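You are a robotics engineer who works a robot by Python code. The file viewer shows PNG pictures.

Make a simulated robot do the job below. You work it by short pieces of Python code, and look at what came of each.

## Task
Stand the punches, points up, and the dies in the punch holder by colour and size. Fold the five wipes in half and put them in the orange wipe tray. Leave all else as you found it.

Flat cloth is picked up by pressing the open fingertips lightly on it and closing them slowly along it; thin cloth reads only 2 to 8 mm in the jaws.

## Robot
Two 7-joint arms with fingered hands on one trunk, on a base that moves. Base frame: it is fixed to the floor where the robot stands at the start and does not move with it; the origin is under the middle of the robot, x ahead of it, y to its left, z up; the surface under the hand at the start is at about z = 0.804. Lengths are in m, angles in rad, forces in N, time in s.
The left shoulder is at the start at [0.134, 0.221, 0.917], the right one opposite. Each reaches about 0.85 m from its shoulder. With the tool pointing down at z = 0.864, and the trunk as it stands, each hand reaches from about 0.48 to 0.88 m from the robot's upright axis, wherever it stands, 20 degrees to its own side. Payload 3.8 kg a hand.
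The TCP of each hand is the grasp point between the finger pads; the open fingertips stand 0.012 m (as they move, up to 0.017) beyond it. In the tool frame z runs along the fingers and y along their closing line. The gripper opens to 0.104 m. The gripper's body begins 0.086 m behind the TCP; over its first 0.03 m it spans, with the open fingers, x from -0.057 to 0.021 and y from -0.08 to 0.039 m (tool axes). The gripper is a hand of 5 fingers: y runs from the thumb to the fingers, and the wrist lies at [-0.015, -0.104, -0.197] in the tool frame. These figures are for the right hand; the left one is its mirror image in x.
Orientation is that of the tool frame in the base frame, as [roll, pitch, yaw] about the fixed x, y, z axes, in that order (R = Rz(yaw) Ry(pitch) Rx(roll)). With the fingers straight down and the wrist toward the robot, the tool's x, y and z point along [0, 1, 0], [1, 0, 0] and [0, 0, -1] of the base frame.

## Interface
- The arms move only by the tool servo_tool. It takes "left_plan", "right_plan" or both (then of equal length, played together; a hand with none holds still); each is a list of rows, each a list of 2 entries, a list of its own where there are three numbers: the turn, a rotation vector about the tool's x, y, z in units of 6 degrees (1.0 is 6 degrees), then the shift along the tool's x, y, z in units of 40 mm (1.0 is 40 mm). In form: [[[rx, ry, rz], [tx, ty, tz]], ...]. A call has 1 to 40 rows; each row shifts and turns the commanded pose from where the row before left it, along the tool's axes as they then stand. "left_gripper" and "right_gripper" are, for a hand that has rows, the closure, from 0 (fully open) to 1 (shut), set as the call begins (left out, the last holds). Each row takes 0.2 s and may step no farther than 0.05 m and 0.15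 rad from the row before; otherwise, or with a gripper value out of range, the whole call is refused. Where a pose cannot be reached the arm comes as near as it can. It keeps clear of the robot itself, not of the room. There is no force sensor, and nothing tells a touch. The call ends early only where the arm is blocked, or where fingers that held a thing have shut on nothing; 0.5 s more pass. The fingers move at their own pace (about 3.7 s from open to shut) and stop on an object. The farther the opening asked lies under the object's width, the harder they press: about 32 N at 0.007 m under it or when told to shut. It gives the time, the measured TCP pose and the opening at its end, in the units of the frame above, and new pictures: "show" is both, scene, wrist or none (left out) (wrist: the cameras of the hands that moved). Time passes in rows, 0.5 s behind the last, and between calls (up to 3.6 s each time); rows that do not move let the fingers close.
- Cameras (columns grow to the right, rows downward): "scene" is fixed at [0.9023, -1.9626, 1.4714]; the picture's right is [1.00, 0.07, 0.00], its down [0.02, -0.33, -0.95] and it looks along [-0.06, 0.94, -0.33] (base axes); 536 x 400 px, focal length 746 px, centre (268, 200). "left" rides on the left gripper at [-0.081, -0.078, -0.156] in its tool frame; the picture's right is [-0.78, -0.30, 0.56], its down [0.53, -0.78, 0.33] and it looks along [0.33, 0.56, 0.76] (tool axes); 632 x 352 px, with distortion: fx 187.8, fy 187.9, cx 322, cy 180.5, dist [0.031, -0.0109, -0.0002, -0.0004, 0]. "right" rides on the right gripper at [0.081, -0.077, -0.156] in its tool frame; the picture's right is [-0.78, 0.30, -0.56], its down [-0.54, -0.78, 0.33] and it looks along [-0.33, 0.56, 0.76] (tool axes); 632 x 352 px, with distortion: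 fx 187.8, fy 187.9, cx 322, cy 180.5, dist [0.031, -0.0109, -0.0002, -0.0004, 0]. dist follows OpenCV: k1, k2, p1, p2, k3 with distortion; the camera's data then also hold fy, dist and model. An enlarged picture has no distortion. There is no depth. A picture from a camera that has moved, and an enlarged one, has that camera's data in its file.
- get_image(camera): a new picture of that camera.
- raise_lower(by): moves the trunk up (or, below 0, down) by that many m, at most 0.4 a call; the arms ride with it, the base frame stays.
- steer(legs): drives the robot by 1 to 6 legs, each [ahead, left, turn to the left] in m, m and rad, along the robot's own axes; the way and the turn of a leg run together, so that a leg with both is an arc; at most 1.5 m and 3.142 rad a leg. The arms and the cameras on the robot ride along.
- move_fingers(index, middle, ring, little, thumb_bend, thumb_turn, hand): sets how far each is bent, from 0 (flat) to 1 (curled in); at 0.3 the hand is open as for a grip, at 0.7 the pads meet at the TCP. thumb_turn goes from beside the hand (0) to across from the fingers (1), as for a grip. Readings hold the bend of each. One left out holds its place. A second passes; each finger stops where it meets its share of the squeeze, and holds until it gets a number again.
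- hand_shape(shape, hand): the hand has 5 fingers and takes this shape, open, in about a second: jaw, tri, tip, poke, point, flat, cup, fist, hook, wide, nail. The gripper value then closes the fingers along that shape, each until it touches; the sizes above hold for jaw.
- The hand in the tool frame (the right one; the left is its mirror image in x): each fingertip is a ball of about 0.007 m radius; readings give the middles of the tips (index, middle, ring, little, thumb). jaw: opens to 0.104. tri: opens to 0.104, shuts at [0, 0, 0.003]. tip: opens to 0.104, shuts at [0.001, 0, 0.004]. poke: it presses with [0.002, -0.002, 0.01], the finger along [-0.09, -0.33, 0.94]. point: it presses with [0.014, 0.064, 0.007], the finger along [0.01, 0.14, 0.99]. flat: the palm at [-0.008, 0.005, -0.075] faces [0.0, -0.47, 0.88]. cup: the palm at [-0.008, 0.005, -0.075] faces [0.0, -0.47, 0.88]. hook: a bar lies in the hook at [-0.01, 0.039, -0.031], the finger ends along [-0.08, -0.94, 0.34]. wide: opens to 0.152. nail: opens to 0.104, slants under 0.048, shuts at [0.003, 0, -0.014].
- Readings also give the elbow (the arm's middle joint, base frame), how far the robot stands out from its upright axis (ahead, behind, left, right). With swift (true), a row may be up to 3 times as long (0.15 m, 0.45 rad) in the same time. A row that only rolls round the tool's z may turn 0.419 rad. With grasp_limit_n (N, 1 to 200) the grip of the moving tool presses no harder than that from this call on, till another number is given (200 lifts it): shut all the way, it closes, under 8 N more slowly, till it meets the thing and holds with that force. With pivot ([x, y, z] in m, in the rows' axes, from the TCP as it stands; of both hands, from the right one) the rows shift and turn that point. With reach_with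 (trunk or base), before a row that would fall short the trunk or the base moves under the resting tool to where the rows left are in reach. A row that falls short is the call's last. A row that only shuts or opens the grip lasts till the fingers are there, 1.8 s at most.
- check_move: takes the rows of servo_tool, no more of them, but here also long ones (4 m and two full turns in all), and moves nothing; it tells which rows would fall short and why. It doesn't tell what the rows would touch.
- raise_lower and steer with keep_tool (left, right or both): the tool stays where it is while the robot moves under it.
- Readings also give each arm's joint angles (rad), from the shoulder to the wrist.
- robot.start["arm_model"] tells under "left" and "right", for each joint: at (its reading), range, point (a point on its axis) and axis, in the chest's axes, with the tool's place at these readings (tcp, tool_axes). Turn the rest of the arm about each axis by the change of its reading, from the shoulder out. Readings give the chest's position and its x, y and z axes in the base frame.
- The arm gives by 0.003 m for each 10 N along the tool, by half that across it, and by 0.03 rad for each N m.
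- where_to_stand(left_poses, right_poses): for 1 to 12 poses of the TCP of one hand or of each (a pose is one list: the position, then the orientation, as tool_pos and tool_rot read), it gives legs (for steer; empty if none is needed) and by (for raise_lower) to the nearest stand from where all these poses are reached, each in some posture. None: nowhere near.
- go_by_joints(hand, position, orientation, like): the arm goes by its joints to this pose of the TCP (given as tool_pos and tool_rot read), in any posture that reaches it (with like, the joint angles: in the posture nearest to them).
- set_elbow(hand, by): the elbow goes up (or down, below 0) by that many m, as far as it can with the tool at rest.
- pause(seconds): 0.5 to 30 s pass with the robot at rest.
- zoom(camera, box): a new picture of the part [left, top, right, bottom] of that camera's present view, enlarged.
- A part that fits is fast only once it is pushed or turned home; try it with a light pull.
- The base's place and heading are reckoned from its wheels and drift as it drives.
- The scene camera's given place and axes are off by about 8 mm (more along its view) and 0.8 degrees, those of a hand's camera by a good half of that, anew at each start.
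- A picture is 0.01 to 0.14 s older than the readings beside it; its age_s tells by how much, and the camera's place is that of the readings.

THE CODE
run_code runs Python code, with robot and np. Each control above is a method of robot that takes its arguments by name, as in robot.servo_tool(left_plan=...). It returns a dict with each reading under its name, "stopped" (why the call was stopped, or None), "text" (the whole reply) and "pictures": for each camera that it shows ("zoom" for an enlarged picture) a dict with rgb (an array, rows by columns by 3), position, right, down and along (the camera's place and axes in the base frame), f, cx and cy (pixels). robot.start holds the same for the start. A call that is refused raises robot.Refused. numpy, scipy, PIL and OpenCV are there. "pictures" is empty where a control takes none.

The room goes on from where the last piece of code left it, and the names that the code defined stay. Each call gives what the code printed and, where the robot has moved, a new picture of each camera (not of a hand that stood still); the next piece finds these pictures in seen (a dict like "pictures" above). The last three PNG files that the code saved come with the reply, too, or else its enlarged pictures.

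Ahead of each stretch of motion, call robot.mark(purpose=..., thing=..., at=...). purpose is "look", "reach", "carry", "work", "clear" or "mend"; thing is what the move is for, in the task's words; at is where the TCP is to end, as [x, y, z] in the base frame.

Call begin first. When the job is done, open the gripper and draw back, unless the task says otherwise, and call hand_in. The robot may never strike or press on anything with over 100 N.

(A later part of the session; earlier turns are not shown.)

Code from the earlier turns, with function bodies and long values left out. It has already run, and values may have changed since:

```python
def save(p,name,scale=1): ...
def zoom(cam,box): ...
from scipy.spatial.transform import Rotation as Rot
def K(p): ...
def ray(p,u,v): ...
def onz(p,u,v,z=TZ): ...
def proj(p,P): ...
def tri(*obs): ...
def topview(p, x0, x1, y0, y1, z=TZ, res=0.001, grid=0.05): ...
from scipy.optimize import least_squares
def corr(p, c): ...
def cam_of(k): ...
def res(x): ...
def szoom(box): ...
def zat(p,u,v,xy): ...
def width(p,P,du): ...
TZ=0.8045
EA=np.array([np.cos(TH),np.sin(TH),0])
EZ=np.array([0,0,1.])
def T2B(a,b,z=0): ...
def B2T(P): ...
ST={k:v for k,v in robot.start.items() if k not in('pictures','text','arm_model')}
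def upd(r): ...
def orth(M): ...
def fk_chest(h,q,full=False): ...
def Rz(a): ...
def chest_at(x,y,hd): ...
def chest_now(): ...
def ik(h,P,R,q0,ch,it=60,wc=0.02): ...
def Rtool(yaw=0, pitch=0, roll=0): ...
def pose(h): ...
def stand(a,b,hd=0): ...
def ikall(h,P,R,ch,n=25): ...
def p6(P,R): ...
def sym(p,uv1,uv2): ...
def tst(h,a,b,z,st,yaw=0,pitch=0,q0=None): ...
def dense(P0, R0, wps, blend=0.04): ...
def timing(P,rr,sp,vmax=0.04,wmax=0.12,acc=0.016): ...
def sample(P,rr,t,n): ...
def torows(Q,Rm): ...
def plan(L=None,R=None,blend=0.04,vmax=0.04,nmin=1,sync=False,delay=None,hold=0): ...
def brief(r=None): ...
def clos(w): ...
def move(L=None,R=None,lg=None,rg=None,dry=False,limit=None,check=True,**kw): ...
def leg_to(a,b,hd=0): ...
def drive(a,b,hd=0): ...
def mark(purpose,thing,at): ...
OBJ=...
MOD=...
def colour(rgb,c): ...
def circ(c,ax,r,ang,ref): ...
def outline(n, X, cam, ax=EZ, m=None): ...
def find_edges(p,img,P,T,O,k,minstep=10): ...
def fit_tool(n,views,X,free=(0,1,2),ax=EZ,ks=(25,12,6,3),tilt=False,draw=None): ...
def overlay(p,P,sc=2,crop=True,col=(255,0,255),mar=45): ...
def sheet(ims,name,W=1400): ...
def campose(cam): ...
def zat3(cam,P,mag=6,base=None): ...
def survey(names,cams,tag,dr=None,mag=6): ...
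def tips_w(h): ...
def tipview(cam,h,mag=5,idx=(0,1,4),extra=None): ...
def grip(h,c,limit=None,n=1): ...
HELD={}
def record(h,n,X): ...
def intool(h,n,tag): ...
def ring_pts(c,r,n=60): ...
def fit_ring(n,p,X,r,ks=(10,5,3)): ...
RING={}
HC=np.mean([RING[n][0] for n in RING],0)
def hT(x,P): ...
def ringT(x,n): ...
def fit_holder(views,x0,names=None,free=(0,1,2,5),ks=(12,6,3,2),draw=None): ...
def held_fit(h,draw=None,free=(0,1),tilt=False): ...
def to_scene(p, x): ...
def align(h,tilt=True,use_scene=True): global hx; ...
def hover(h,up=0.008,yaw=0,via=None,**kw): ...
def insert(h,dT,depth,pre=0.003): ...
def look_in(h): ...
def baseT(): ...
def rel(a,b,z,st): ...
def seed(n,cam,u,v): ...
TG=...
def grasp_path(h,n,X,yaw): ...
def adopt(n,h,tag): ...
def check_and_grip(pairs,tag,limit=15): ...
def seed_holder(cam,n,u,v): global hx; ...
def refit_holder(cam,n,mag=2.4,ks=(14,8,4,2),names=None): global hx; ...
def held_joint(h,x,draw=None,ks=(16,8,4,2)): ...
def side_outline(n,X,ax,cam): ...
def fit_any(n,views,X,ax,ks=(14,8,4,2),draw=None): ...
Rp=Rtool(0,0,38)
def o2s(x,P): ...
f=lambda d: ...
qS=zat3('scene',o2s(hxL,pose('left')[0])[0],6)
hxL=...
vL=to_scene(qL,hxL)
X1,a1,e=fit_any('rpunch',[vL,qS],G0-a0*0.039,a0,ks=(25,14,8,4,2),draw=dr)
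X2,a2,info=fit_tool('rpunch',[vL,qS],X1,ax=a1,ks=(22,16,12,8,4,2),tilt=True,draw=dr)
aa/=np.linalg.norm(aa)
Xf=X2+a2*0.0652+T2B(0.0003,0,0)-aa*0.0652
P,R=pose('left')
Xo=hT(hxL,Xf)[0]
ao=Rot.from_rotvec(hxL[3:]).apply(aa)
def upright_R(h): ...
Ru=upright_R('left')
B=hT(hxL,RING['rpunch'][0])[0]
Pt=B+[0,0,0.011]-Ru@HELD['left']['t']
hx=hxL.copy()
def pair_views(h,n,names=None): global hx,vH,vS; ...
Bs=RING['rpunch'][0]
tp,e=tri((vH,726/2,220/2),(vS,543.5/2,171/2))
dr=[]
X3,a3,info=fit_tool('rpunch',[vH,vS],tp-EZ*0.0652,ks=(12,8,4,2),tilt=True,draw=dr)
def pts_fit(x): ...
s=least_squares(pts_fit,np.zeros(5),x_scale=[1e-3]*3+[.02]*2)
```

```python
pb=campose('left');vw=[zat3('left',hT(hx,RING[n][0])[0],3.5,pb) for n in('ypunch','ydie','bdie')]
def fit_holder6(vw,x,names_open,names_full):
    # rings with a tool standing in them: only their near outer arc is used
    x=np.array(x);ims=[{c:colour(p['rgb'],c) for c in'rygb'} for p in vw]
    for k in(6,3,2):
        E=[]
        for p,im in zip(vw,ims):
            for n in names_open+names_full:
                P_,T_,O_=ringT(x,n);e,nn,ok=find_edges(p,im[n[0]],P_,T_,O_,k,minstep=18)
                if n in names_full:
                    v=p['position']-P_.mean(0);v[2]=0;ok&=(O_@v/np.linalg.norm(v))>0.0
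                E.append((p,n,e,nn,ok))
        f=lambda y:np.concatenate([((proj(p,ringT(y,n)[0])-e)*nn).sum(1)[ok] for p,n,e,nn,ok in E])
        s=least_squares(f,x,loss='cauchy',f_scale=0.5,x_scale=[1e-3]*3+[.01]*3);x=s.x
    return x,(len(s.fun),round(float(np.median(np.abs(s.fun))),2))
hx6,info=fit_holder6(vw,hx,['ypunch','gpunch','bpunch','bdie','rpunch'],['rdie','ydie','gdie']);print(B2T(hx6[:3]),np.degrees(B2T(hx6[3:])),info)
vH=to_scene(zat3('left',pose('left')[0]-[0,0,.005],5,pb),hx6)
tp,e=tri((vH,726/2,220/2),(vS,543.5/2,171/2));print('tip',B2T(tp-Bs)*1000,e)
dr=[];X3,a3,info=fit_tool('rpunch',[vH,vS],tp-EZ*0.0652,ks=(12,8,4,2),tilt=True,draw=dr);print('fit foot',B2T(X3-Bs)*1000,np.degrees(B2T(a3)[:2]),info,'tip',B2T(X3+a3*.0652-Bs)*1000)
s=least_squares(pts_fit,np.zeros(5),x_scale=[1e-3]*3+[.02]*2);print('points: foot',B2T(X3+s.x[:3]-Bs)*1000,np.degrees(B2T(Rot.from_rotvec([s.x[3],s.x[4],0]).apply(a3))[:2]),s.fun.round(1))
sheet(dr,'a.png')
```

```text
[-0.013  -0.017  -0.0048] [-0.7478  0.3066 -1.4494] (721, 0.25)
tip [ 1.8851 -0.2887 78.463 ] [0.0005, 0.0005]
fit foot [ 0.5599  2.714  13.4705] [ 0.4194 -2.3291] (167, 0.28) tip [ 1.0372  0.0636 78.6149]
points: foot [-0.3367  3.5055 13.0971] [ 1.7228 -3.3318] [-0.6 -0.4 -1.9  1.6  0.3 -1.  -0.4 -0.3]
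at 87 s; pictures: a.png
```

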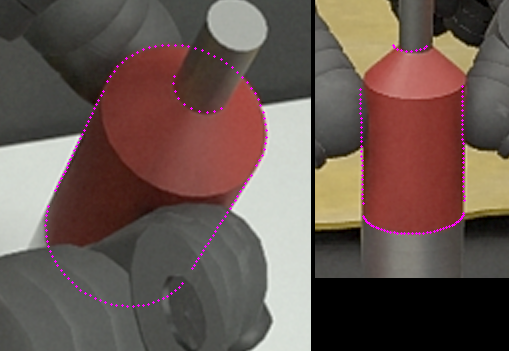

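```python
def set_held(h,dT,tilt_deg,x,n):
    P,R=pose(h);Xo=hT(x,RING[n][0])[0]+Rz(x[5])@T2B(*dT);a=Rz(x[5])@T2B(*np.radians(tilt_deg),1);a/=np.linalg.norm(a)
    HELD[h]=dict(n=n,t=R.T@(Xo-P),ax=R.T@a)
set_held('left',(-0.0001,0.0031,0.0133),(1.1,-3.0),hx6,'rpunch')
Ru=upright_R('left');B=hT(hx6,Bs)[0];Pt=B+[0,0,0.003]-Ru@HELD['left']['t']
move(L=[(Pt,Ru,0.3)],nmin=4)
pb=campose('left');vw=[zat3('left',hT(hx,RING[n][0])[0],3.5,pb) for n in('ypunch','ydie','bdie')]
hx6,info=fit_holder6(vw,hx6,['ypunch','gpunch','bpunch','bdie'],['rdie','ydie','gdie']);print(B2T(hx6[:3]),np.degrees(B2T(hx6[3:])),info)
vH=to_scene(zat3('left',pose('left')[0]-[0,0,.005],5,pb),hx6);vS=zat3('scene',Bs+[0,0,0.035],6)
dr=[];X3,a3,info=fit_tool('rpunch',[vH,vS],Bs+[0,0,.003],ks=(12,8,4,2),tilt=True,draw=dr);print('fit foot',B2T(X3-Bs)*1000,np.degrees(B2T(a3)[:2]),info,'tip',B2T(X3+a3*.0652-Bs)*1000)
ghost=np.vstack([circ(Bs+[0,0,z],EZ,r_,np.linspace(0,6.28,24),EA)[0] for z,r_ in((.003,.0085),(.0682,.003))])
sheet(dr+[overlay(vS,ghost,sc=3)],'a.png')
```

```text
4 rows t=88.4
 left T[ 0.5068 -0.68    0.8712] rot[-53.4  -0.2  -0.5] w=0.0112 q=[ 2.11  1.17 -1.47  2.14  1.42 -0.64  1.44]
 right T[ 0.5604 -0.9997  0.9507] rot[ 0.2 -0.1 -0.9] w=0.0760 q=[ 2.46  0.97 -1.46  1.61 -1.7   1.5  -2.51]
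 base T[-0.0846 -0.7271] hd -1.23
[-0.013  -0.0171 -0.0048] [-0.809   0.2173 -1.5004] (716, 0.25)
fit foot [1.5867 0.0304 2.637 ] [-1.2511 -0.0988] (177, 0.24) tip [ 0.163  -0.082  67.8214]
at 88 s; pictures: scene, left, a.png
```

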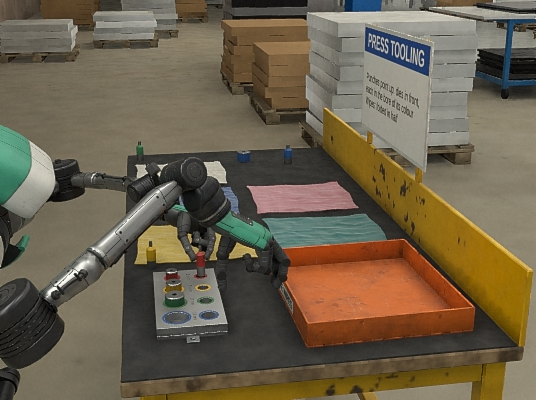

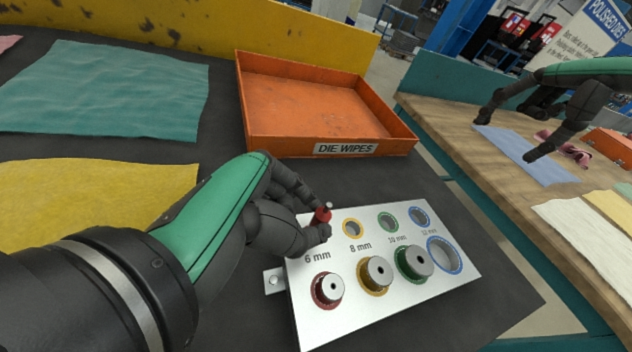

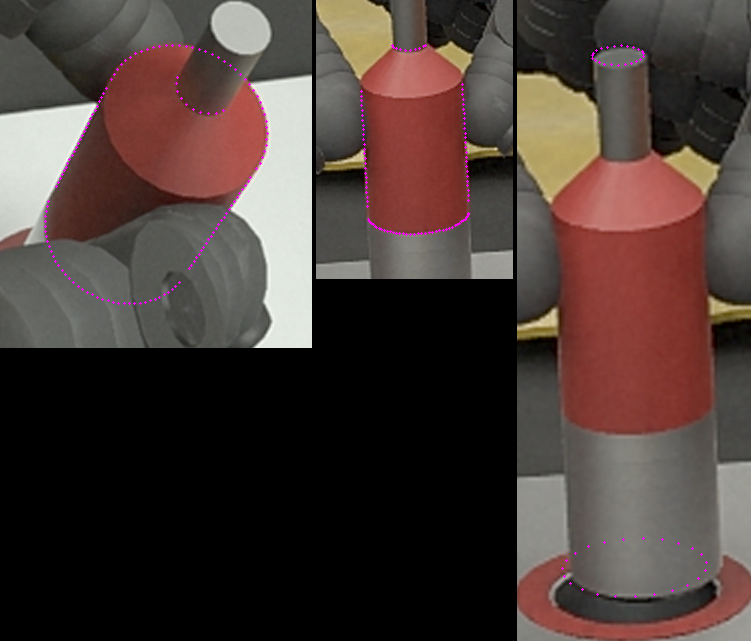

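```python
insert('left',(0.0011,0.0,0.0027),0.0142,pre=0.002);print(ST['left_fingertips'])
look_in('left')
```

```text
t=90.2
 left T[ 0.5055 -0.6803  0.8537] rot[-53.4  -0.2  -0.5] w=0.0112 q=[ 2.07  1.18 -1.48  2.15  1.37 -0.61  1.46]
 right T[ 0.5604 -0.9995  0.9507] rot[ 0.2 -0.1 -0.9] w=0.0760 q=[ 2.46  0.97 -1.46  1.61 -1.7   1.5  -2.51]
 base T[-0.0846 -0.7271] hd -1.23
aim [ 0.5057 -0.68    0.8543]
[[-0.001, 0.0126, 0.0037], [0.0078, -0.0017, -0.0582], [0.0246, -0.0032, -0.0649], [0.0367, -0.0061, -0.0716], [0.0003, -0.0143, 0.003]]
scene: foot - bore mouth (mm) [  0.1086  -0.0262 -14.6165] (98, 0.27)
at 90 s; pictures: scene, left, a.png
```

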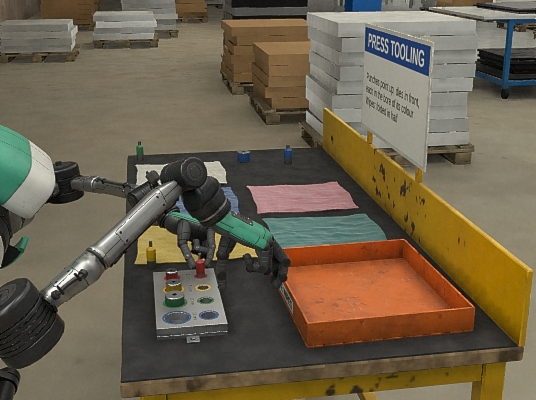

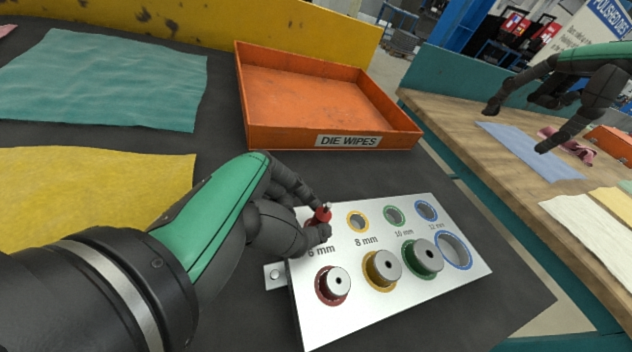

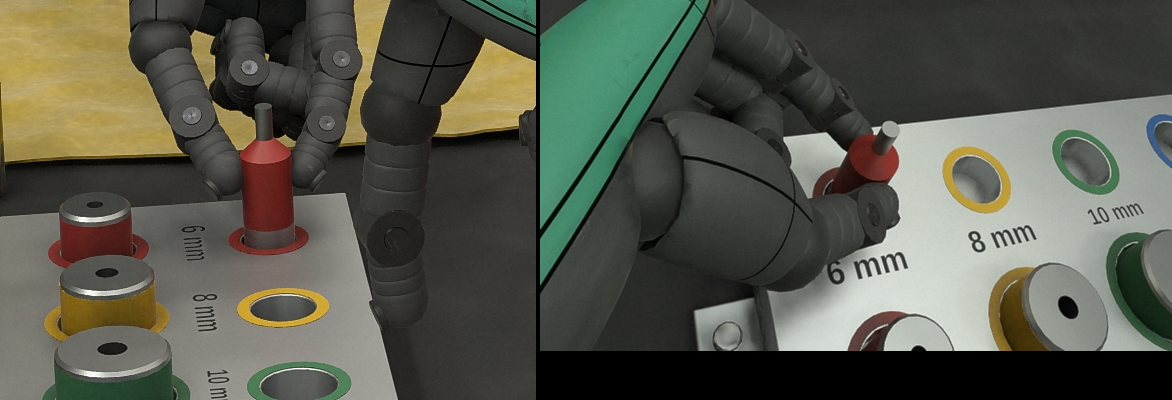

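```python
P,R=pose('left')
Yp=hT(hxL,T2B(0.4168,-0.6179,0.803))[0]
qs=zat3('scene',T2B(0.4168,-0.6179,0.83),6);Ys,info=fit_tool('ypunch',[qs],T2B(0.4168,-0.6179,0.803),free=(0,1));print(B2T(Ys),info)
Yp=hT(hxL,Ys)[0];print(B2T(Yp))
mark('clear','red punch',P+T2B(0,0.025,0.06))
Ry=Rtool(-1,0,10)
move(L=[(P+T2B(0,0.025,0.06),Rtool(0,0,-42),0.7),(Yp+[0,0,0.115],Rtool(-1,0,0)),(Yp+[0,0,0.088],Ry,0.7)],lg=clos(0.050),delay={'left':4},blend=0.02)
mark('reach','yellow punch',Yp+[0,0,0.042])
OBJ['ypunch']=B2T(Yp);OBJ['ypunch'][2]=TZ
dr=[];survey(['ypunch'],['left'],10,dr);sheet(dr+[zat3('scene',T2B(0.46,-0.63,0.86),6)['rgb']],'a.png')
```

```text
[ 0.416  -0.6513  0.803 ] (0, nan)
[ 0.4054 -0.6626  0.8026]
17 rows t=95.2
 left T[ 0.4054 -0.6622  0.8907] rot[10.2 -0.2 -1.1] w=0.0500 q=[ 2.59  0.67 -1.54  2.17  1.49 -1.74  1.39]
 right T[ 0.5602 -0.9995  0.9509] rot[ 0.2 -0.1 -0.9] w=0.0760 q=[ 2.45  0.97 -1.46  1.61 -1.7   1.5  -2.51]
 base T[-0.0846 -0.7271] hd -1.23
ypunch [('left', array([ 0.4054, -0.6626]), (0, nan))]
at 95 s; pictures: scene, left, a.png
```

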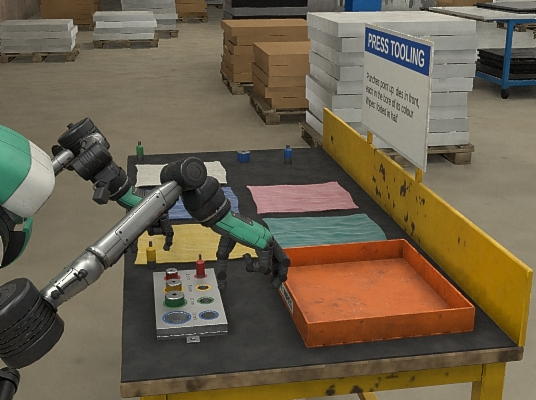

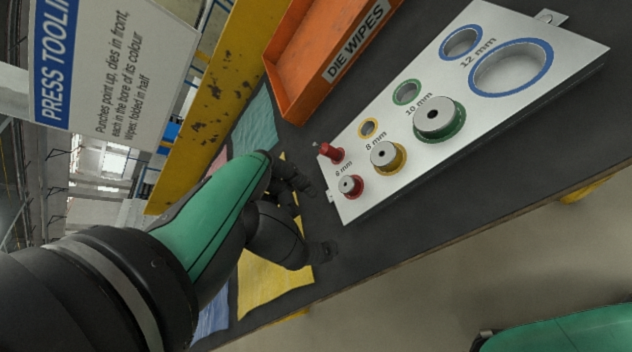

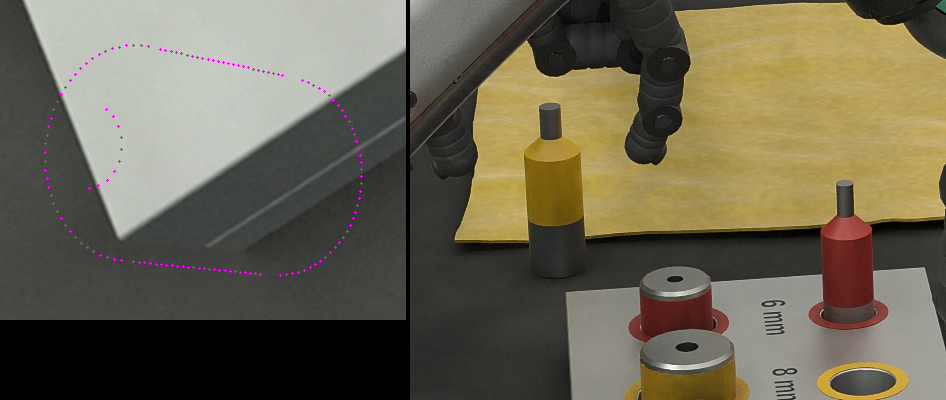

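```python
qs=zat3('scene',T2B(0.46,-0.63,0.86),6)
for z in(0.8025,0.8045):
    F=onz(qs,146.5,276.5,z);hh=F[:2]-qs['position'][:2];hh/=np.linalg.norm(hh);c=F[:2]+hh*0.0098;print(z,B2T(c),zat(qs,140,106,c)-z)
save(qs,'a.png',2)
```

```text
0.8025 [ 0.4158 -0.5482  0.    ] 0.06502605320598498
0.8045 [ 0.4158 -0.5529  0.    ] 0.06482164052778694
at 95 s; pictures: a.png
```

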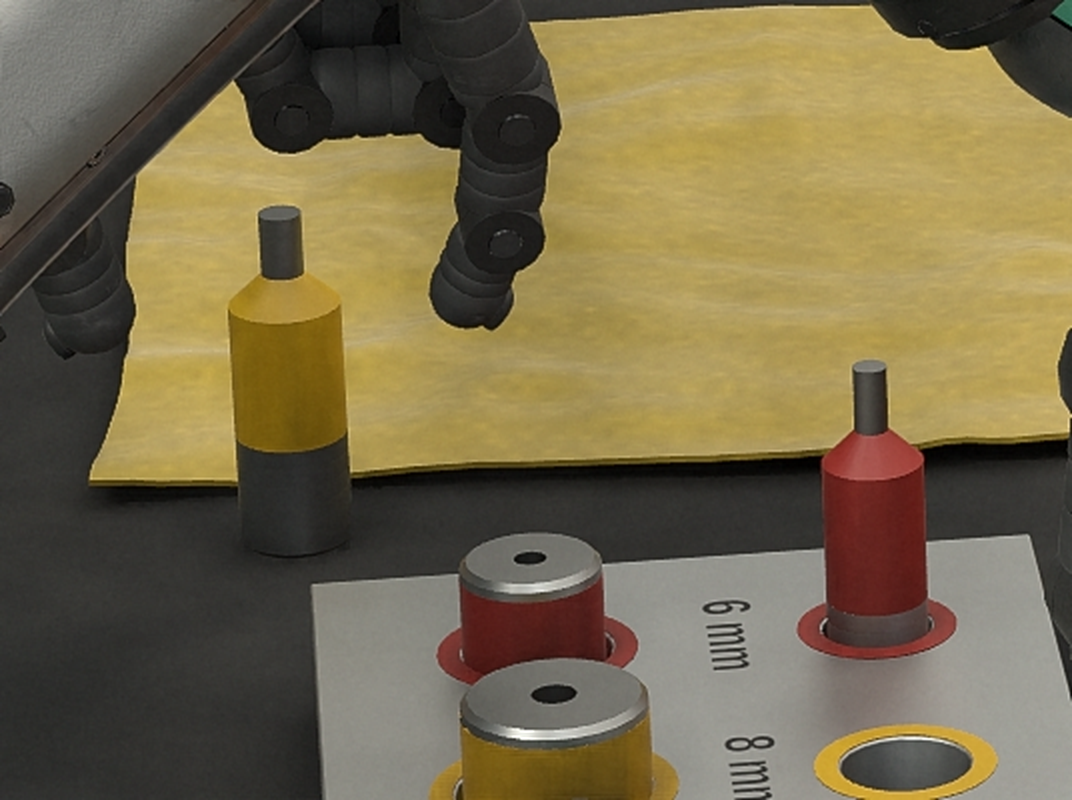

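```python
Yp=hT(hxL,T2B(0.4158,-0.551,0.8035))[0];print(B2T(Yp))
mark('reach','yellow punch',Yp+[0,0,0.042])
move(L=[(Yp+[0,0,0.082],Ry,0.8)])
pb=campose('left')
hxL,info=fit_holder([zat3('left',hT(hxL,RING['ypunch'][0])[0],2.2,pb)],hxL,names=['ypunch','gpunch','bpunch','rdie','rpunch'],ks=(14,8,4,2));print(B2T(hxL[:3]),np.degrees(hxL[5]),info)
qL=zat3('left',Yp+[0,0,.05],4,pb);vL=to_scene(qL,hxL);qS=zat3('scene',T2B(0.43,-0.56,0.86),6)
save(qL,'b.png',2);save(qS,'c.png',2)
```

```text
[ 0.4075 -0.5623  0.8031]
6 rows t=96.7
 left T[ 0.4072 -0.562   0.8852] rot[10.1 -0.2 -1.1] w=0.0500 q=[ 2.58  1.05 -1.54  2.32  1.45 -1.7   1.16]
 right T[ 0.5604 -0.9996  0.9505] rot[ 0.2 -0.1 -0.9] w=0.0760 q=[ 2.45  0.97 -1.46  1.61 -1.7   1.5  -2.51]
 base T[-0.0846 -0.7272] hd -1.35
[-0.0131 -0.0128  0.0001] -1.3505653208836639 (187, 0.42)
at 97 s; pictures: scene, left, b.png, c.png
```

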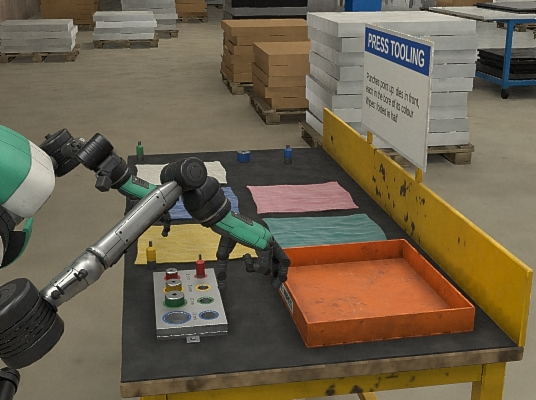

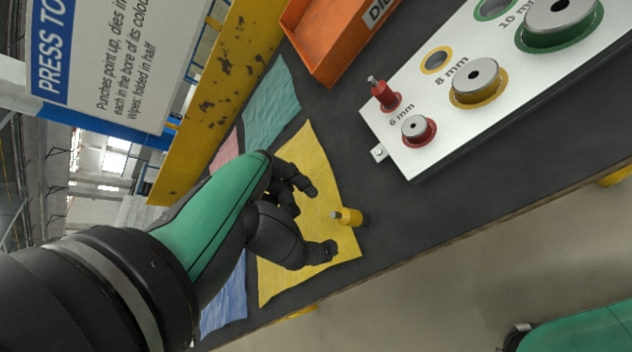

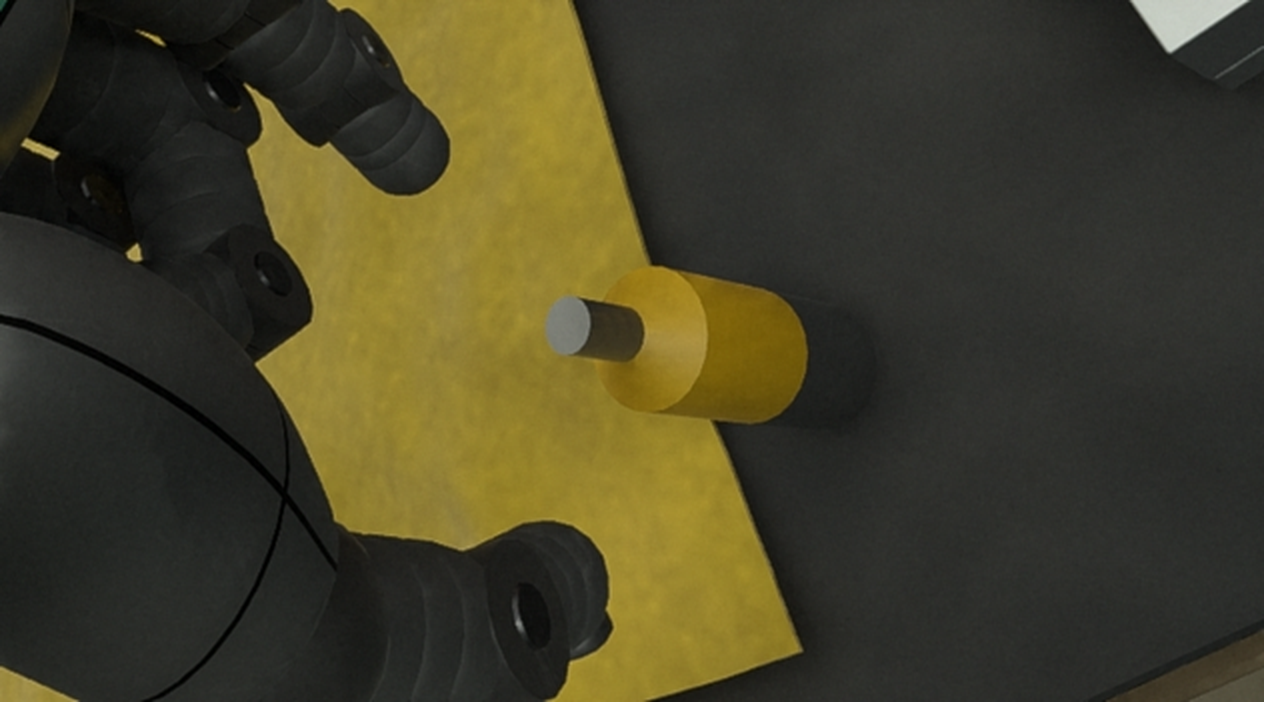

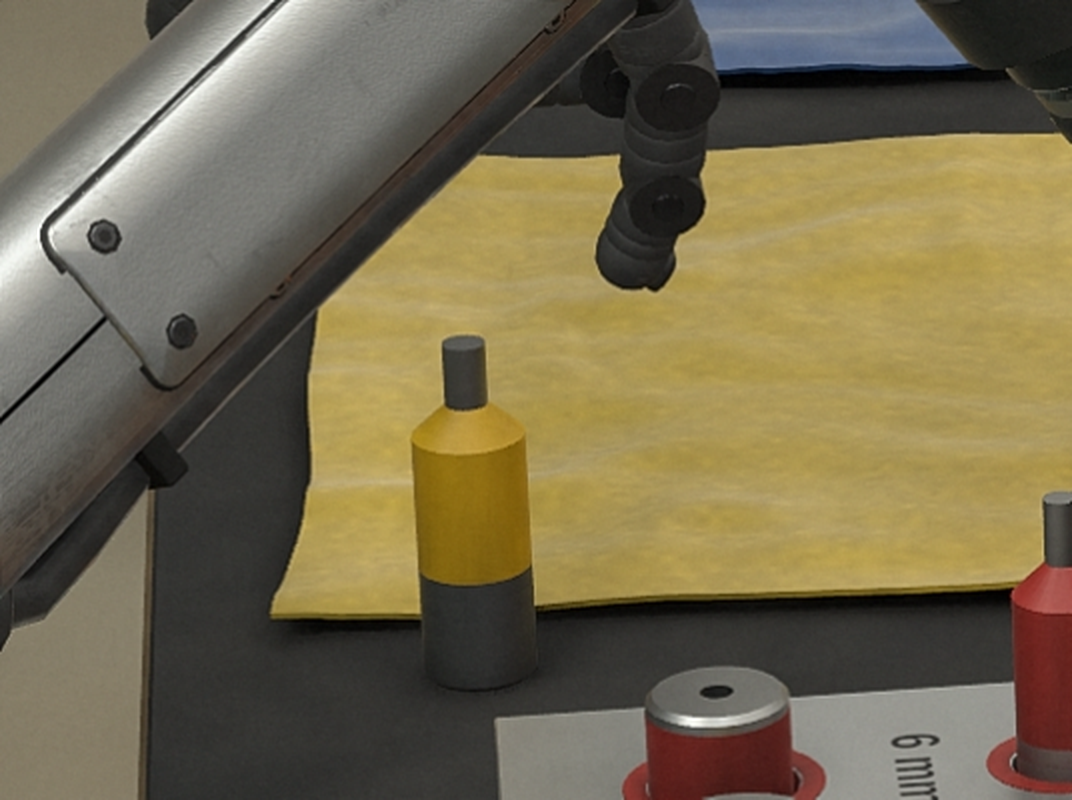

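```python
tp,e=tri((vL,568/2,326/2),(qS,463.5/2,342/2));print('tip',B2T(tp),e)
tw=o2s(hxL,tips_w('left'))
obs=[(vL,0,(405,149)),(vL,4,(553,574)),(qS,0,(633,254))]
f=lambda d:np.r_[np.concatenate([(proj(p,tw[i]+d)[0]-np.array(o)/2)/2 for p,i,o in obs]),d/0.006]
s=least_squares(f,np.zeros(3),x_scale=1e-3);print('tip offset',B2T(s.x),s.fun.round(1),'tool',pose('left')[1].T@s.x,' earlier',Rp.T@T2B(0.0021,0.0057,0.0022))
mid=(tw[0]+tw[4])/2+s.x;gp=tp-EZ*(0.0652-0.039);print(B2T(mid),B2T(gp),B2T(gp-mid))
```

```text
tip [ 0.4166 -0.5531  0.8694] [0.0002, 0.0002]
tip offset [0.0014 0.0032 0.0008] [ 0.2 -2.2 -0.5  2.3  1.1  0.9  0.1  0.6  0.1] tool [ 0.0033  0.0014 -0.0002]  earlier [0.0058 0.0021 0.0018]
[ 0.4162 -0.547   0.8825] [ 0.4166 -0.5531  0.8432] [ 0.0004 -0.0061 -0.0393]
at 97 s; pictures: none, as the robot has not moved
```

```python
P,R=pose('left');dv=Rz(hxL[5])@(gp-mid)
move(L=[(P+[dv[0],dv[1],-0.012],Ry,0.5),(P+dv,Ry,0.4)],blend=0.008)
DT={'left':np.array([0.0034,0.0014,0.0])}
Yo=hT(hxL,tp)[0]-EZ*0.0652
P,R=pose('left');print('grip point in tool',R.T@(Yo+EZ*0.039-P)-DT['left'])
qL=zat3('left',P,4)
save(overlay(qL,np.vstack([circ(Yo+EZ*0.0652,EZ,.004,np.linspace(0,6.28,20),EA)[0],Yo+EZ*0.039]),crop=False),'b.png')
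```

```text
4 rows t=97.9
 left T[ 0.4072 -0.5683  0.8456] rot[10.1 -0.2 -1.1] w=0.0500 q=[ 2.51  1.06 -1.58  2.38  1.36 -1.66  1.23]
 right T[ 0.5602 -0.9996  0.951 ] rot[ 0.2 -0.1 -0.9] w=0.0760 q=[ 2.45  0.97 -1.46  1.61 -1.7   1.5  -2.51]
 base T[-0.0846 -0.7271] hd -1.23
grip point in tool [ 0.0002 -0.0004  0.003 ]
at 98 s; pictures: scene, left, b.png
```

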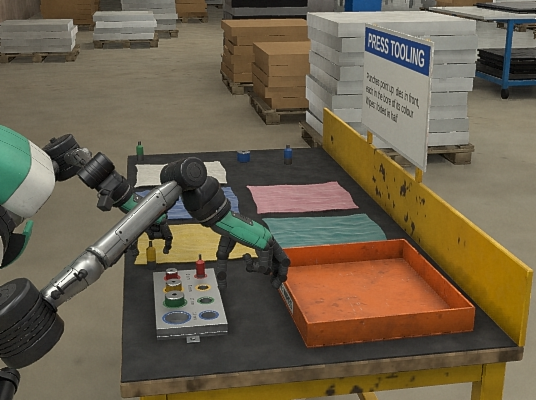

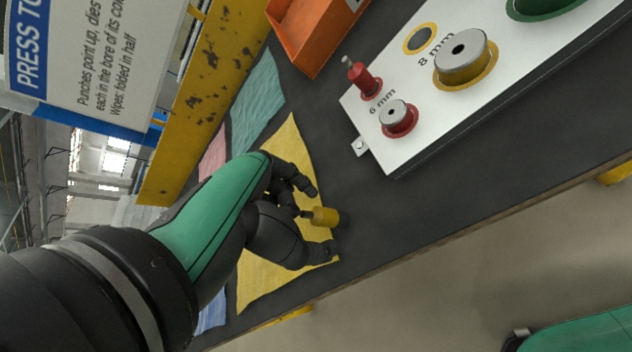

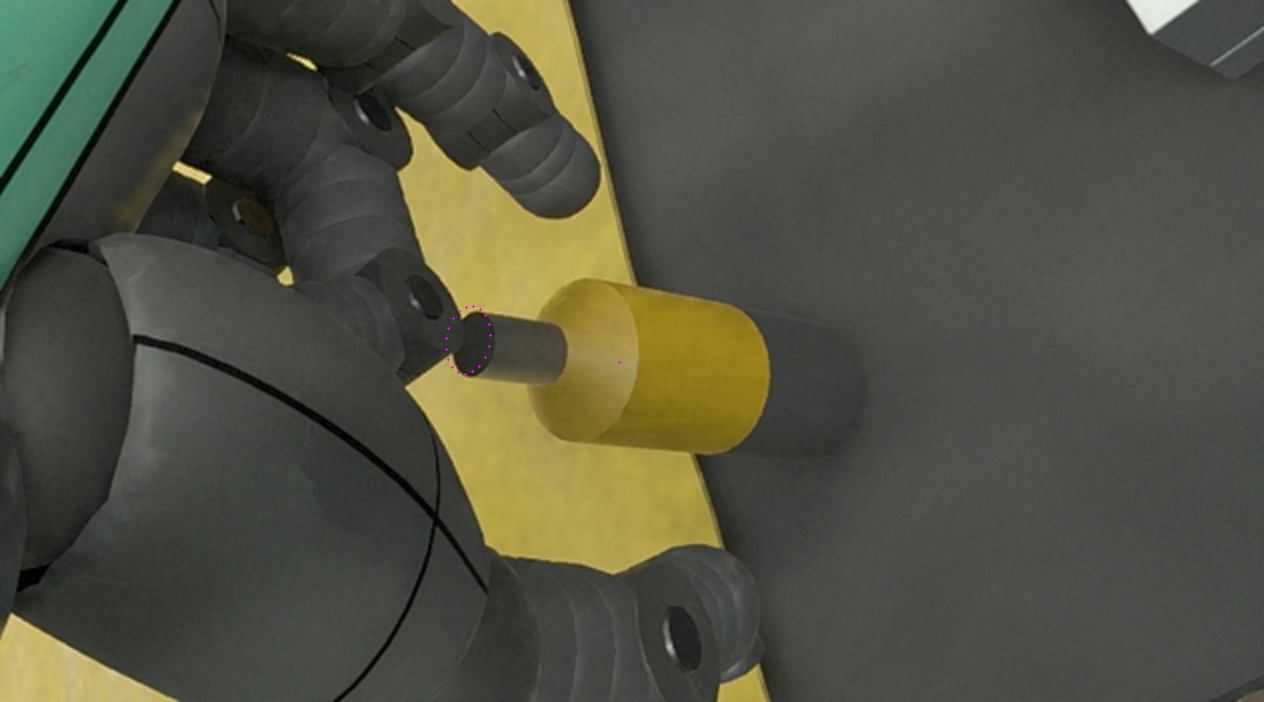

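```python
grip('left',1.0,8)
print('w',ST['left_gripper_width'])
if ST['left_gripper_width']>0.012:
    record('left','ypunch',Yo)
    P,R=pose('left');B=hT(hxL,RING['ypunch'][0])[0];Pt=B+[0,0,0.009]-Ry@HELD['left']['t']
    mark('carry','yellow punch',Pt-[0,0,0.023])
    move(L=[(P+[0,0,0.075],Ry,0.7),(T2B(0.45,-0.70,0.93),Ry),(Pt+[0,0,0.04],Ry),(Pt,Ry,0.6)],blend=0.025)
    hx=hxL.copy();print(ST['left_fingertips'])
    def align2(h,n,opens,fulls,guess=(0,0,0.009)):
        global hx,vH,vS
        pb=campose(h)
        hx,info=fit_holder([zat3(h,hT(hx,RING[n][0])[0],2.0,pb)],np.r_[hx[:3],0,0,hx[5]],names=opens+fulls,ks=(14,8,4))
        vw=[zat3(h,hT(hx,RING[k][0])[0],3.2,pb) for k in('ypunch','rdie','bdie')]
        hx6,info=fit_holder6(vw,hx,opens,fulls);print('holder',B2T(hx6[:3]),np.degrees(B2T(hx6[3:])),info)
        P,R=pose(h);X=o2s(hx6,P+R@HELD[h]['t'])[0];Bs=RING[n][0];print('carried',B2T(X-Bs)*1000)
        vH=to_scene(zat3(h,P+R@HELD[h]['t']+[0,0,MOD[n]['h']/2],4.5,pb),hx6);vS=zat3('scene',Bs+[0,0,0.035],6);dr=[]
        X,info=fit_tool(n,[vH,vS],X,ks=(20,12,6,3));print('upright foot',B2T(X-Bs)*1000,info)
        X3,a3,info=fit_tool(n,[vH,vS],X,ks=(8,4,2),tilt=True,draw=dr);print('fit foot',B2T(X3-Bs)*1000,'tilt',np.degrees(B2T(a3)[:2]),info)
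        m=MOD[n];gh=np.vstack([circ(X3+a3*z,a3,r_,np.linspace(0,6.28,24),EA)[0] for z,r_ in((0,m['r']-.0005),(m['h'],m.get('rt',m['r']-.002)))])
        sheet(dr+[overlay(vS,gh,sc=2,mar=120),overlay(vH,gh,sc=2,mar=80)],'a.png');return hx6,B2T(X3-Bs),np.degrees(B2T(a3)[:2])
    out=align2('left','ypunch',['gpunch','bpunch','bdie'],['rdie','ydie','gdie'])
```

```text
t=100.1
 left T[ 0.4073 -0.5683  0.8458] rot[10.1 -0.2 -1.1] w=0.0137 q=[ 2.51  1.06 -1.58  2.38  1.36 -1.66  1.23]
 right T[ 0.5602 -0.9996  0.9509] rot[ 0.2 -0.1 -0.9] w=0.0760 q=[ 2.45  0.97 -1.46  1.61 -1.7   1.5  -2.51]
 base T[-0.0846 -0.7271] hd -1.23
[[-0.0006, 0.0112, 0.0037], [0.007, -0.0048, -0.0526], [0.0254, -0.0071, -0.0605], [0.0358, -0.0074, -0.0664], [0.0004, -0.0183, 0.0038]] [0.65, 0.97, 0.98, 0.99, 0.62, 1.0]
w 0.0137
in hand {'n': 'ypunch', 't': array([-0.0033,  0.0009,  0.0416]), 'ax': array([ 0.1751,  0.0016, -0.9846])}
12 rows t=102.9
 left T[ 0.505  -0.7418  0.8781] rot[10.   0.  -0.9] w=0.0133 q=[ 2.51  0.35 -1.62  1.7   1.37 -1.62  1.27]
 right T[ 0.5604 -0.9996  0.9508] rot[ 0.2 -0.1 -0.9] w=0.0760 q=[ 2.46  0.96 -1.46  1.6  -1.69  1.5  -2.51]
 base T[-0.0847 -0.7271] hd -1.23
[[-0.0006, 0.0112, 0.0037], [0.008, -0.0017, -0.0591], [0.0258, -0.005, -0.0662], [0.0372, -0.0051, -0.071], [0.0004, -0.0183, 0.0038]]
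holder [-0.0108 -0.0121 -0.0014] [-0.1794  0.7884 -1.268 ] (289, 0.26)
carried [-1.5722  0.1633 10.7653]
upright foot [-4.2246  0.7567  8.5555] (171, 0.42)
fit foot [-4.4803  0.3815  8.5658] tilt [0.5106 0.7279] (160, 0.37)
at 103 s; pictures: scene, left, a.png
```

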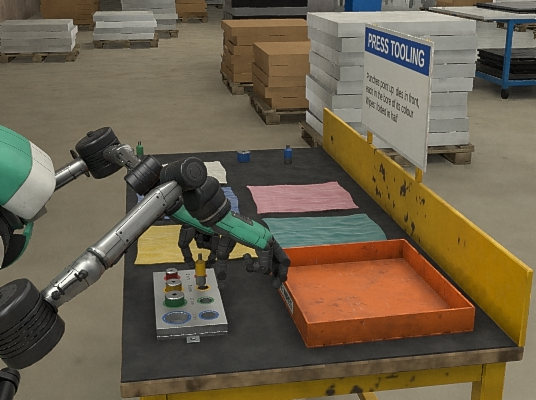

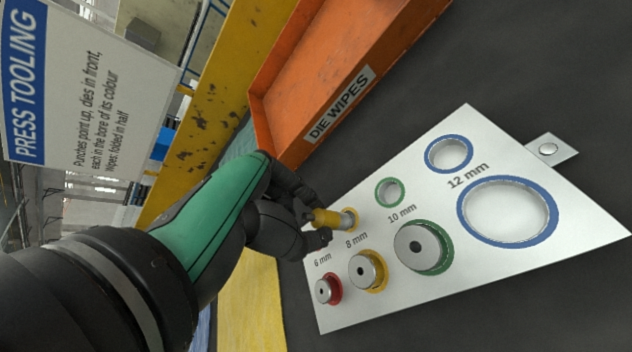

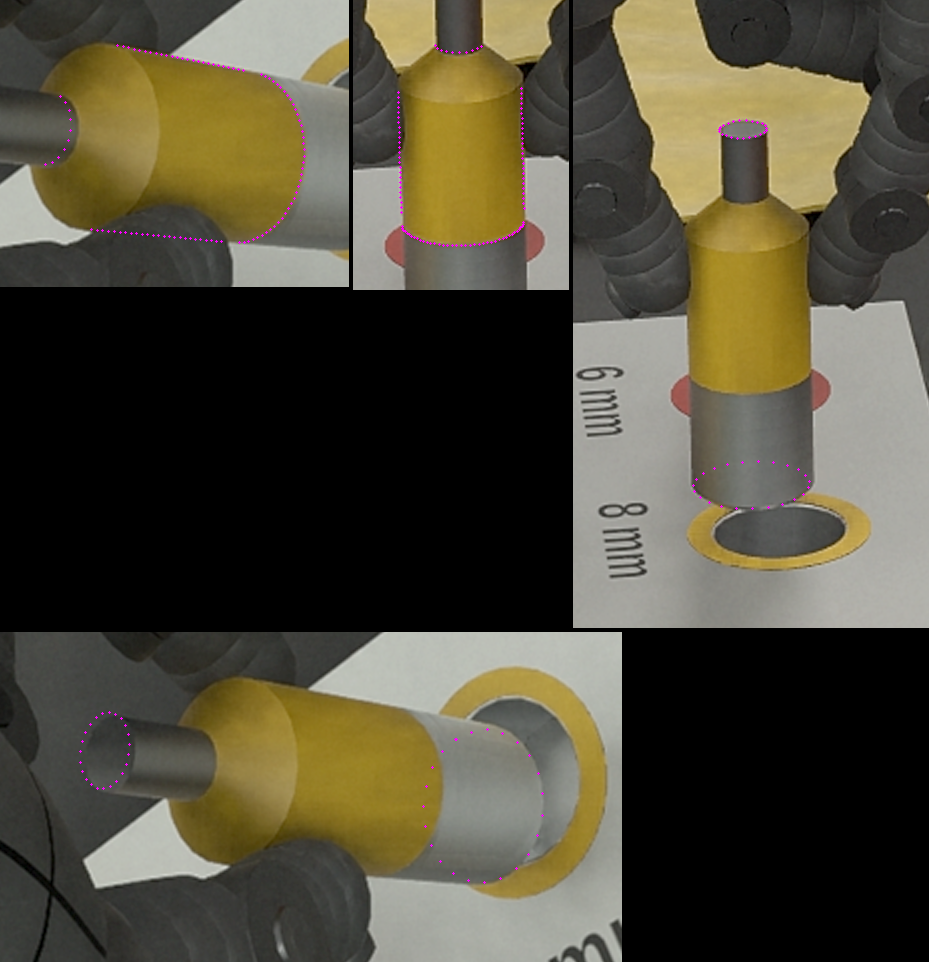

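```python
insert('left',(-0.0043,0.0005,0.0086),0.0142,pre=0.004);print(ST['left_fingertips'])
look_in('left')
```

```text
t=104.6
 left T[ 0.5089 -0.7428  0.8552] rot[10.   0.  -0.9] w=0.0130 q=[ 2.48  0.35 -1.66  1.72  1.34 -1.58  1.3 ]
 right T[ 0.5605 -0.9996  0.9506] rot[ 0.2 -0.1 -0.9] w=0.0760 q=[ 2.46  0.96 -1.46  1.61 -1.69  1.5  -2.51]
 base T[-0.0846 -0.7271] hd -1.23
aim [ 0.5093 -0.7423  0.8553]
[[-0.0013, 0.0123, 0.0041], [0.008, -0.0017, -0.0591], [0.0255, -0.0045, -0.0668], [0.0372, -0.0051, -0.071], [-0.0009, -0.0188, 0.0028]]
scene: foot - bore mouth (mm) [  0.5368  -0.1294 -14.3845] (92, 0.34)
at 105 s; pictures: scene, left, a.png
```

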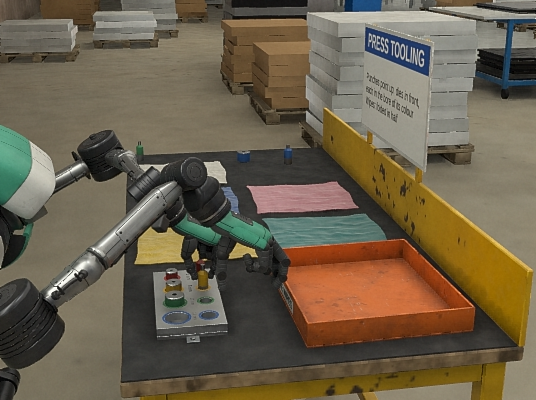

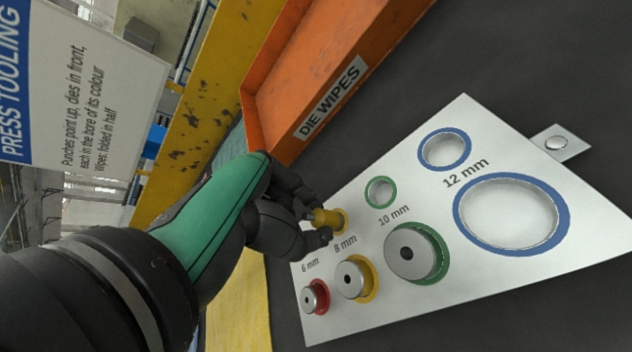

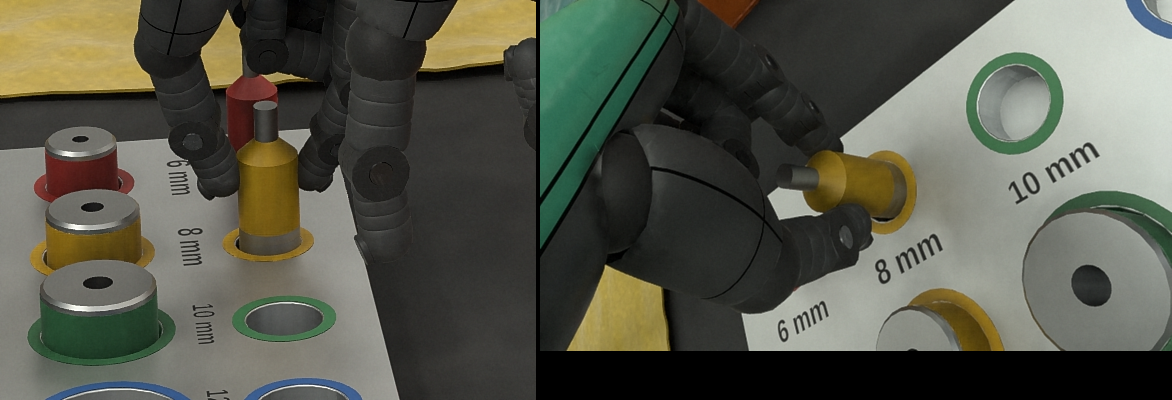

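```python
st=(0.085,0.18)
for h,a,b,z,y,ro in[('right',0.7456,0.329,0.835,10,0),('right',0.7456,0.329,0.93,10,0),('left',0.888,0.269,0.85,-10,0),('left',0.888,0.269,0.925,-10,0)]: print(tst(h,a,b,z,st,y))
P,R=pose('left')
mark('clear','yellow punch',P+[0,0,0.08])
ok=move(L=[(P+[0,0,0.075],R,0.6),(rel(0.70,0.57,0.95,st),Rtool(0))],lg=clos(0.056),
     R=[(rel(0.735,0.325,0.93,st),Rtool(10))],delay={'left':4,'right':9})
if ok:
    qs=zat3('scene',HC+[0,0,.02],5);save(qs,'a.png',1.5)
    mark('reach','blue die',T2B(0.7456,0.329,0.835))
    drive(*st)
```

```text
right (0.75,0.33,0.83) yaw 10: err 0.000 margin 0.35 q [ 2.32 -0.05 -1.61  1.14 -1.84  1.31 -2.06] elbow [0.5 0.  1. ]
right (0.75,0.33,0.93) yaw 10: err 0.000 margin 0.27 q [ 2.46 -0.13 -1.51  0.93 -1.74  1.42 -2.23] elbow [0.48 0.02 1.04]
left (0.89,0.27,0.85) yaw -10: err 0.000 margin 0.66 q [ 2.1   0.26 -1.21  0.86  1.12 -1.3   0.4 ] elbow [0.51 0.45 0.95]
left (0.89,0.27,0.93) yaw -10: err 0.000 margin 0.54 q [ 2.25  0.13 -1.16  0.61  1.15 -1.38  0.27] elbow [0.51 0.41 0.99]
22 rows t=111.0
 left T[ 0.5298 -0.3364  0.949 ] rot[-0.3  0.3  0. ] w=0.0569 q=[ 2.5   1.28 -1.47  1.6   1.51 -1.52  0.34]
 right T[ 0.5655 -0.5823  0.9288] rot[-0.3  0.2 10. ] w=0.0760 q=[ 2.45 -0.14 -1.5   0.96 -1.75  1.44 -2.21]
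 base T[-0.0846 -0.7271] hd -1.23
t=116.1
 left T[0.684  0.5952 0.9483] rot[-0.3  0.4  1.5] w=0.0569 q=[ 2.5   1.28 -1.47  1.6   1.51 -1.52  0.34]
 right T[0.7259 0.3512 0.9281] rot[-0.3  0.2 11.3] w=0.0760 q=[ 2.45 -0.13 -1.5   0.96 -1.75  1.44 -2.21]
 base T[0.0774 0.1918] hd 0.37
at 116 s; pictures: scene, right, left, a.png
```

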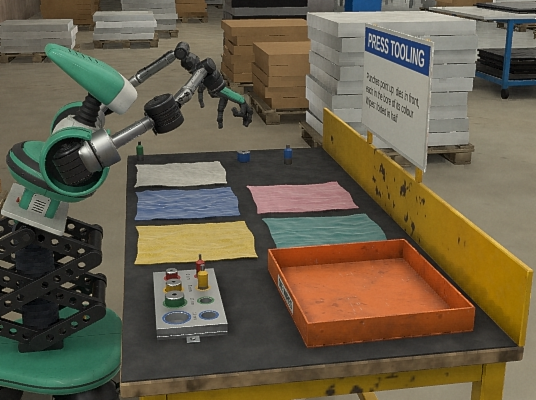

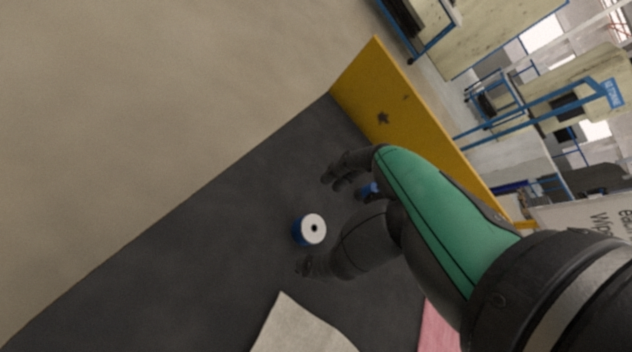

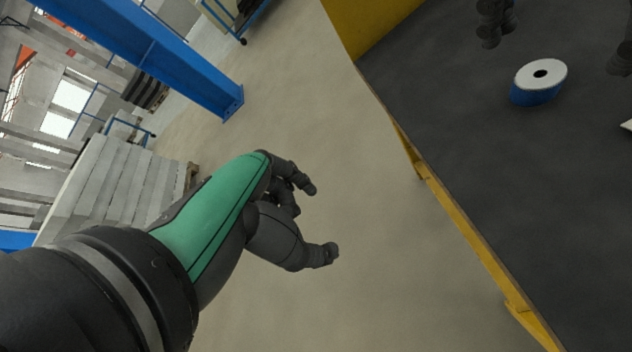

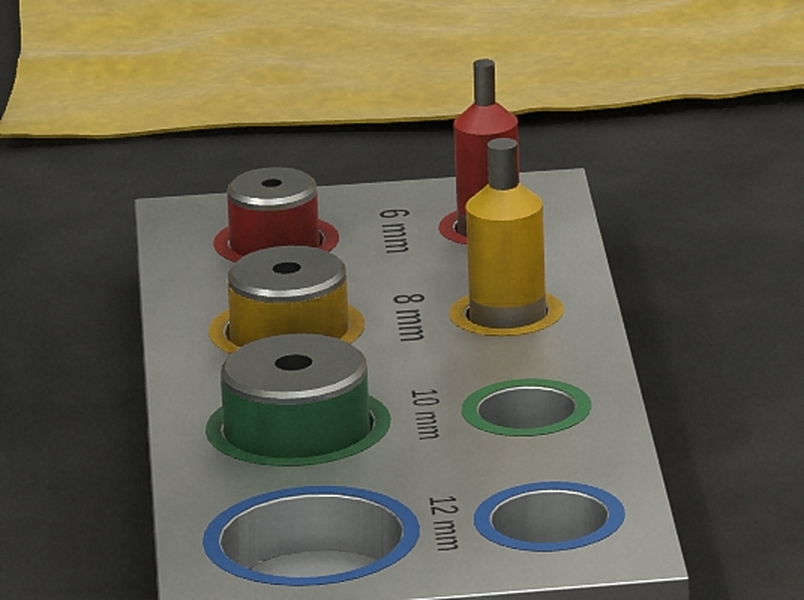

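```python
TG[('right','die')]=np.array([0.0032,0.0012,0.0305])
seed('bdie','right',314,228);dr=[];survey(['bdie'],['right','left'],11,dr)
gr=grasp_path('right','bdie',adopt('bdie','right',11),10)
mark('reach','blue die',gr[-1][0])
if move(R=gr,blend=0.015): check_and_grip([('right','bdie')],12,16)
```

```text
bdie [('right', array([0.7542, 0.319 ]), (125, 0.26)), ('left', array([0.7533, 0.3219]), (126, 0.52))]
7 rows t=118.2
 left T[0.6839 0.5948 0.9486] rot[-0.3  0.4  1.5] w=0.0569 q=[ 2.5   1.28 -1.47  1.6   1.51 -1.52  0.34]
 right T[0.7537 0.3153 0.8352] rot[ 0.2 -0.  10.2] w=0.0760 q=[ 2.31  0.02 -1.6   1.17 -1.85  1.3  -2.11]
 base T[0.0773 0.1919] hd 0.37
bdie [('right', array([0.7546, 0.3183]), (129, 0.27))]
tool-frame place [0.0027 0.0015 0.0307]
t=120.5
 left T[0.6839 0.5949 0.9486] rot[-0.3  0.4  1.5] w=0.0569 q=[ 2.5   1.28 -1.47  1.6   1.51 -1.52  0.34]
 right T[0.7535 0.3155 0.8347] rot[ 0.2 -0.  10.2] w=0.0367 q=[ 2.31  0.02 -1.6   1.17 -1.85  1.3  -2.11]
 base T[0.0773 0.1918] hd 0.37
[[0.0086, 0.0242, 0.0036], [-0.0092, 0.0246, 0.0027], [-0.0254, -0.0073, -0.0605], [-0.0359, -0.0067, -0.0662], [-0.0005, -0.0277, 0.0035]]
bdie [('right', array([0.7533, 0.3183]), (88, 0.23))]
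in hand {'n': 'bdie', 't': array([0.0026, 0.0003, 0.0302]), 'ax': array([ 0.003 ,  0.0004, -1.    ])}
at 121 s; pictures: scene, right, a.png
```

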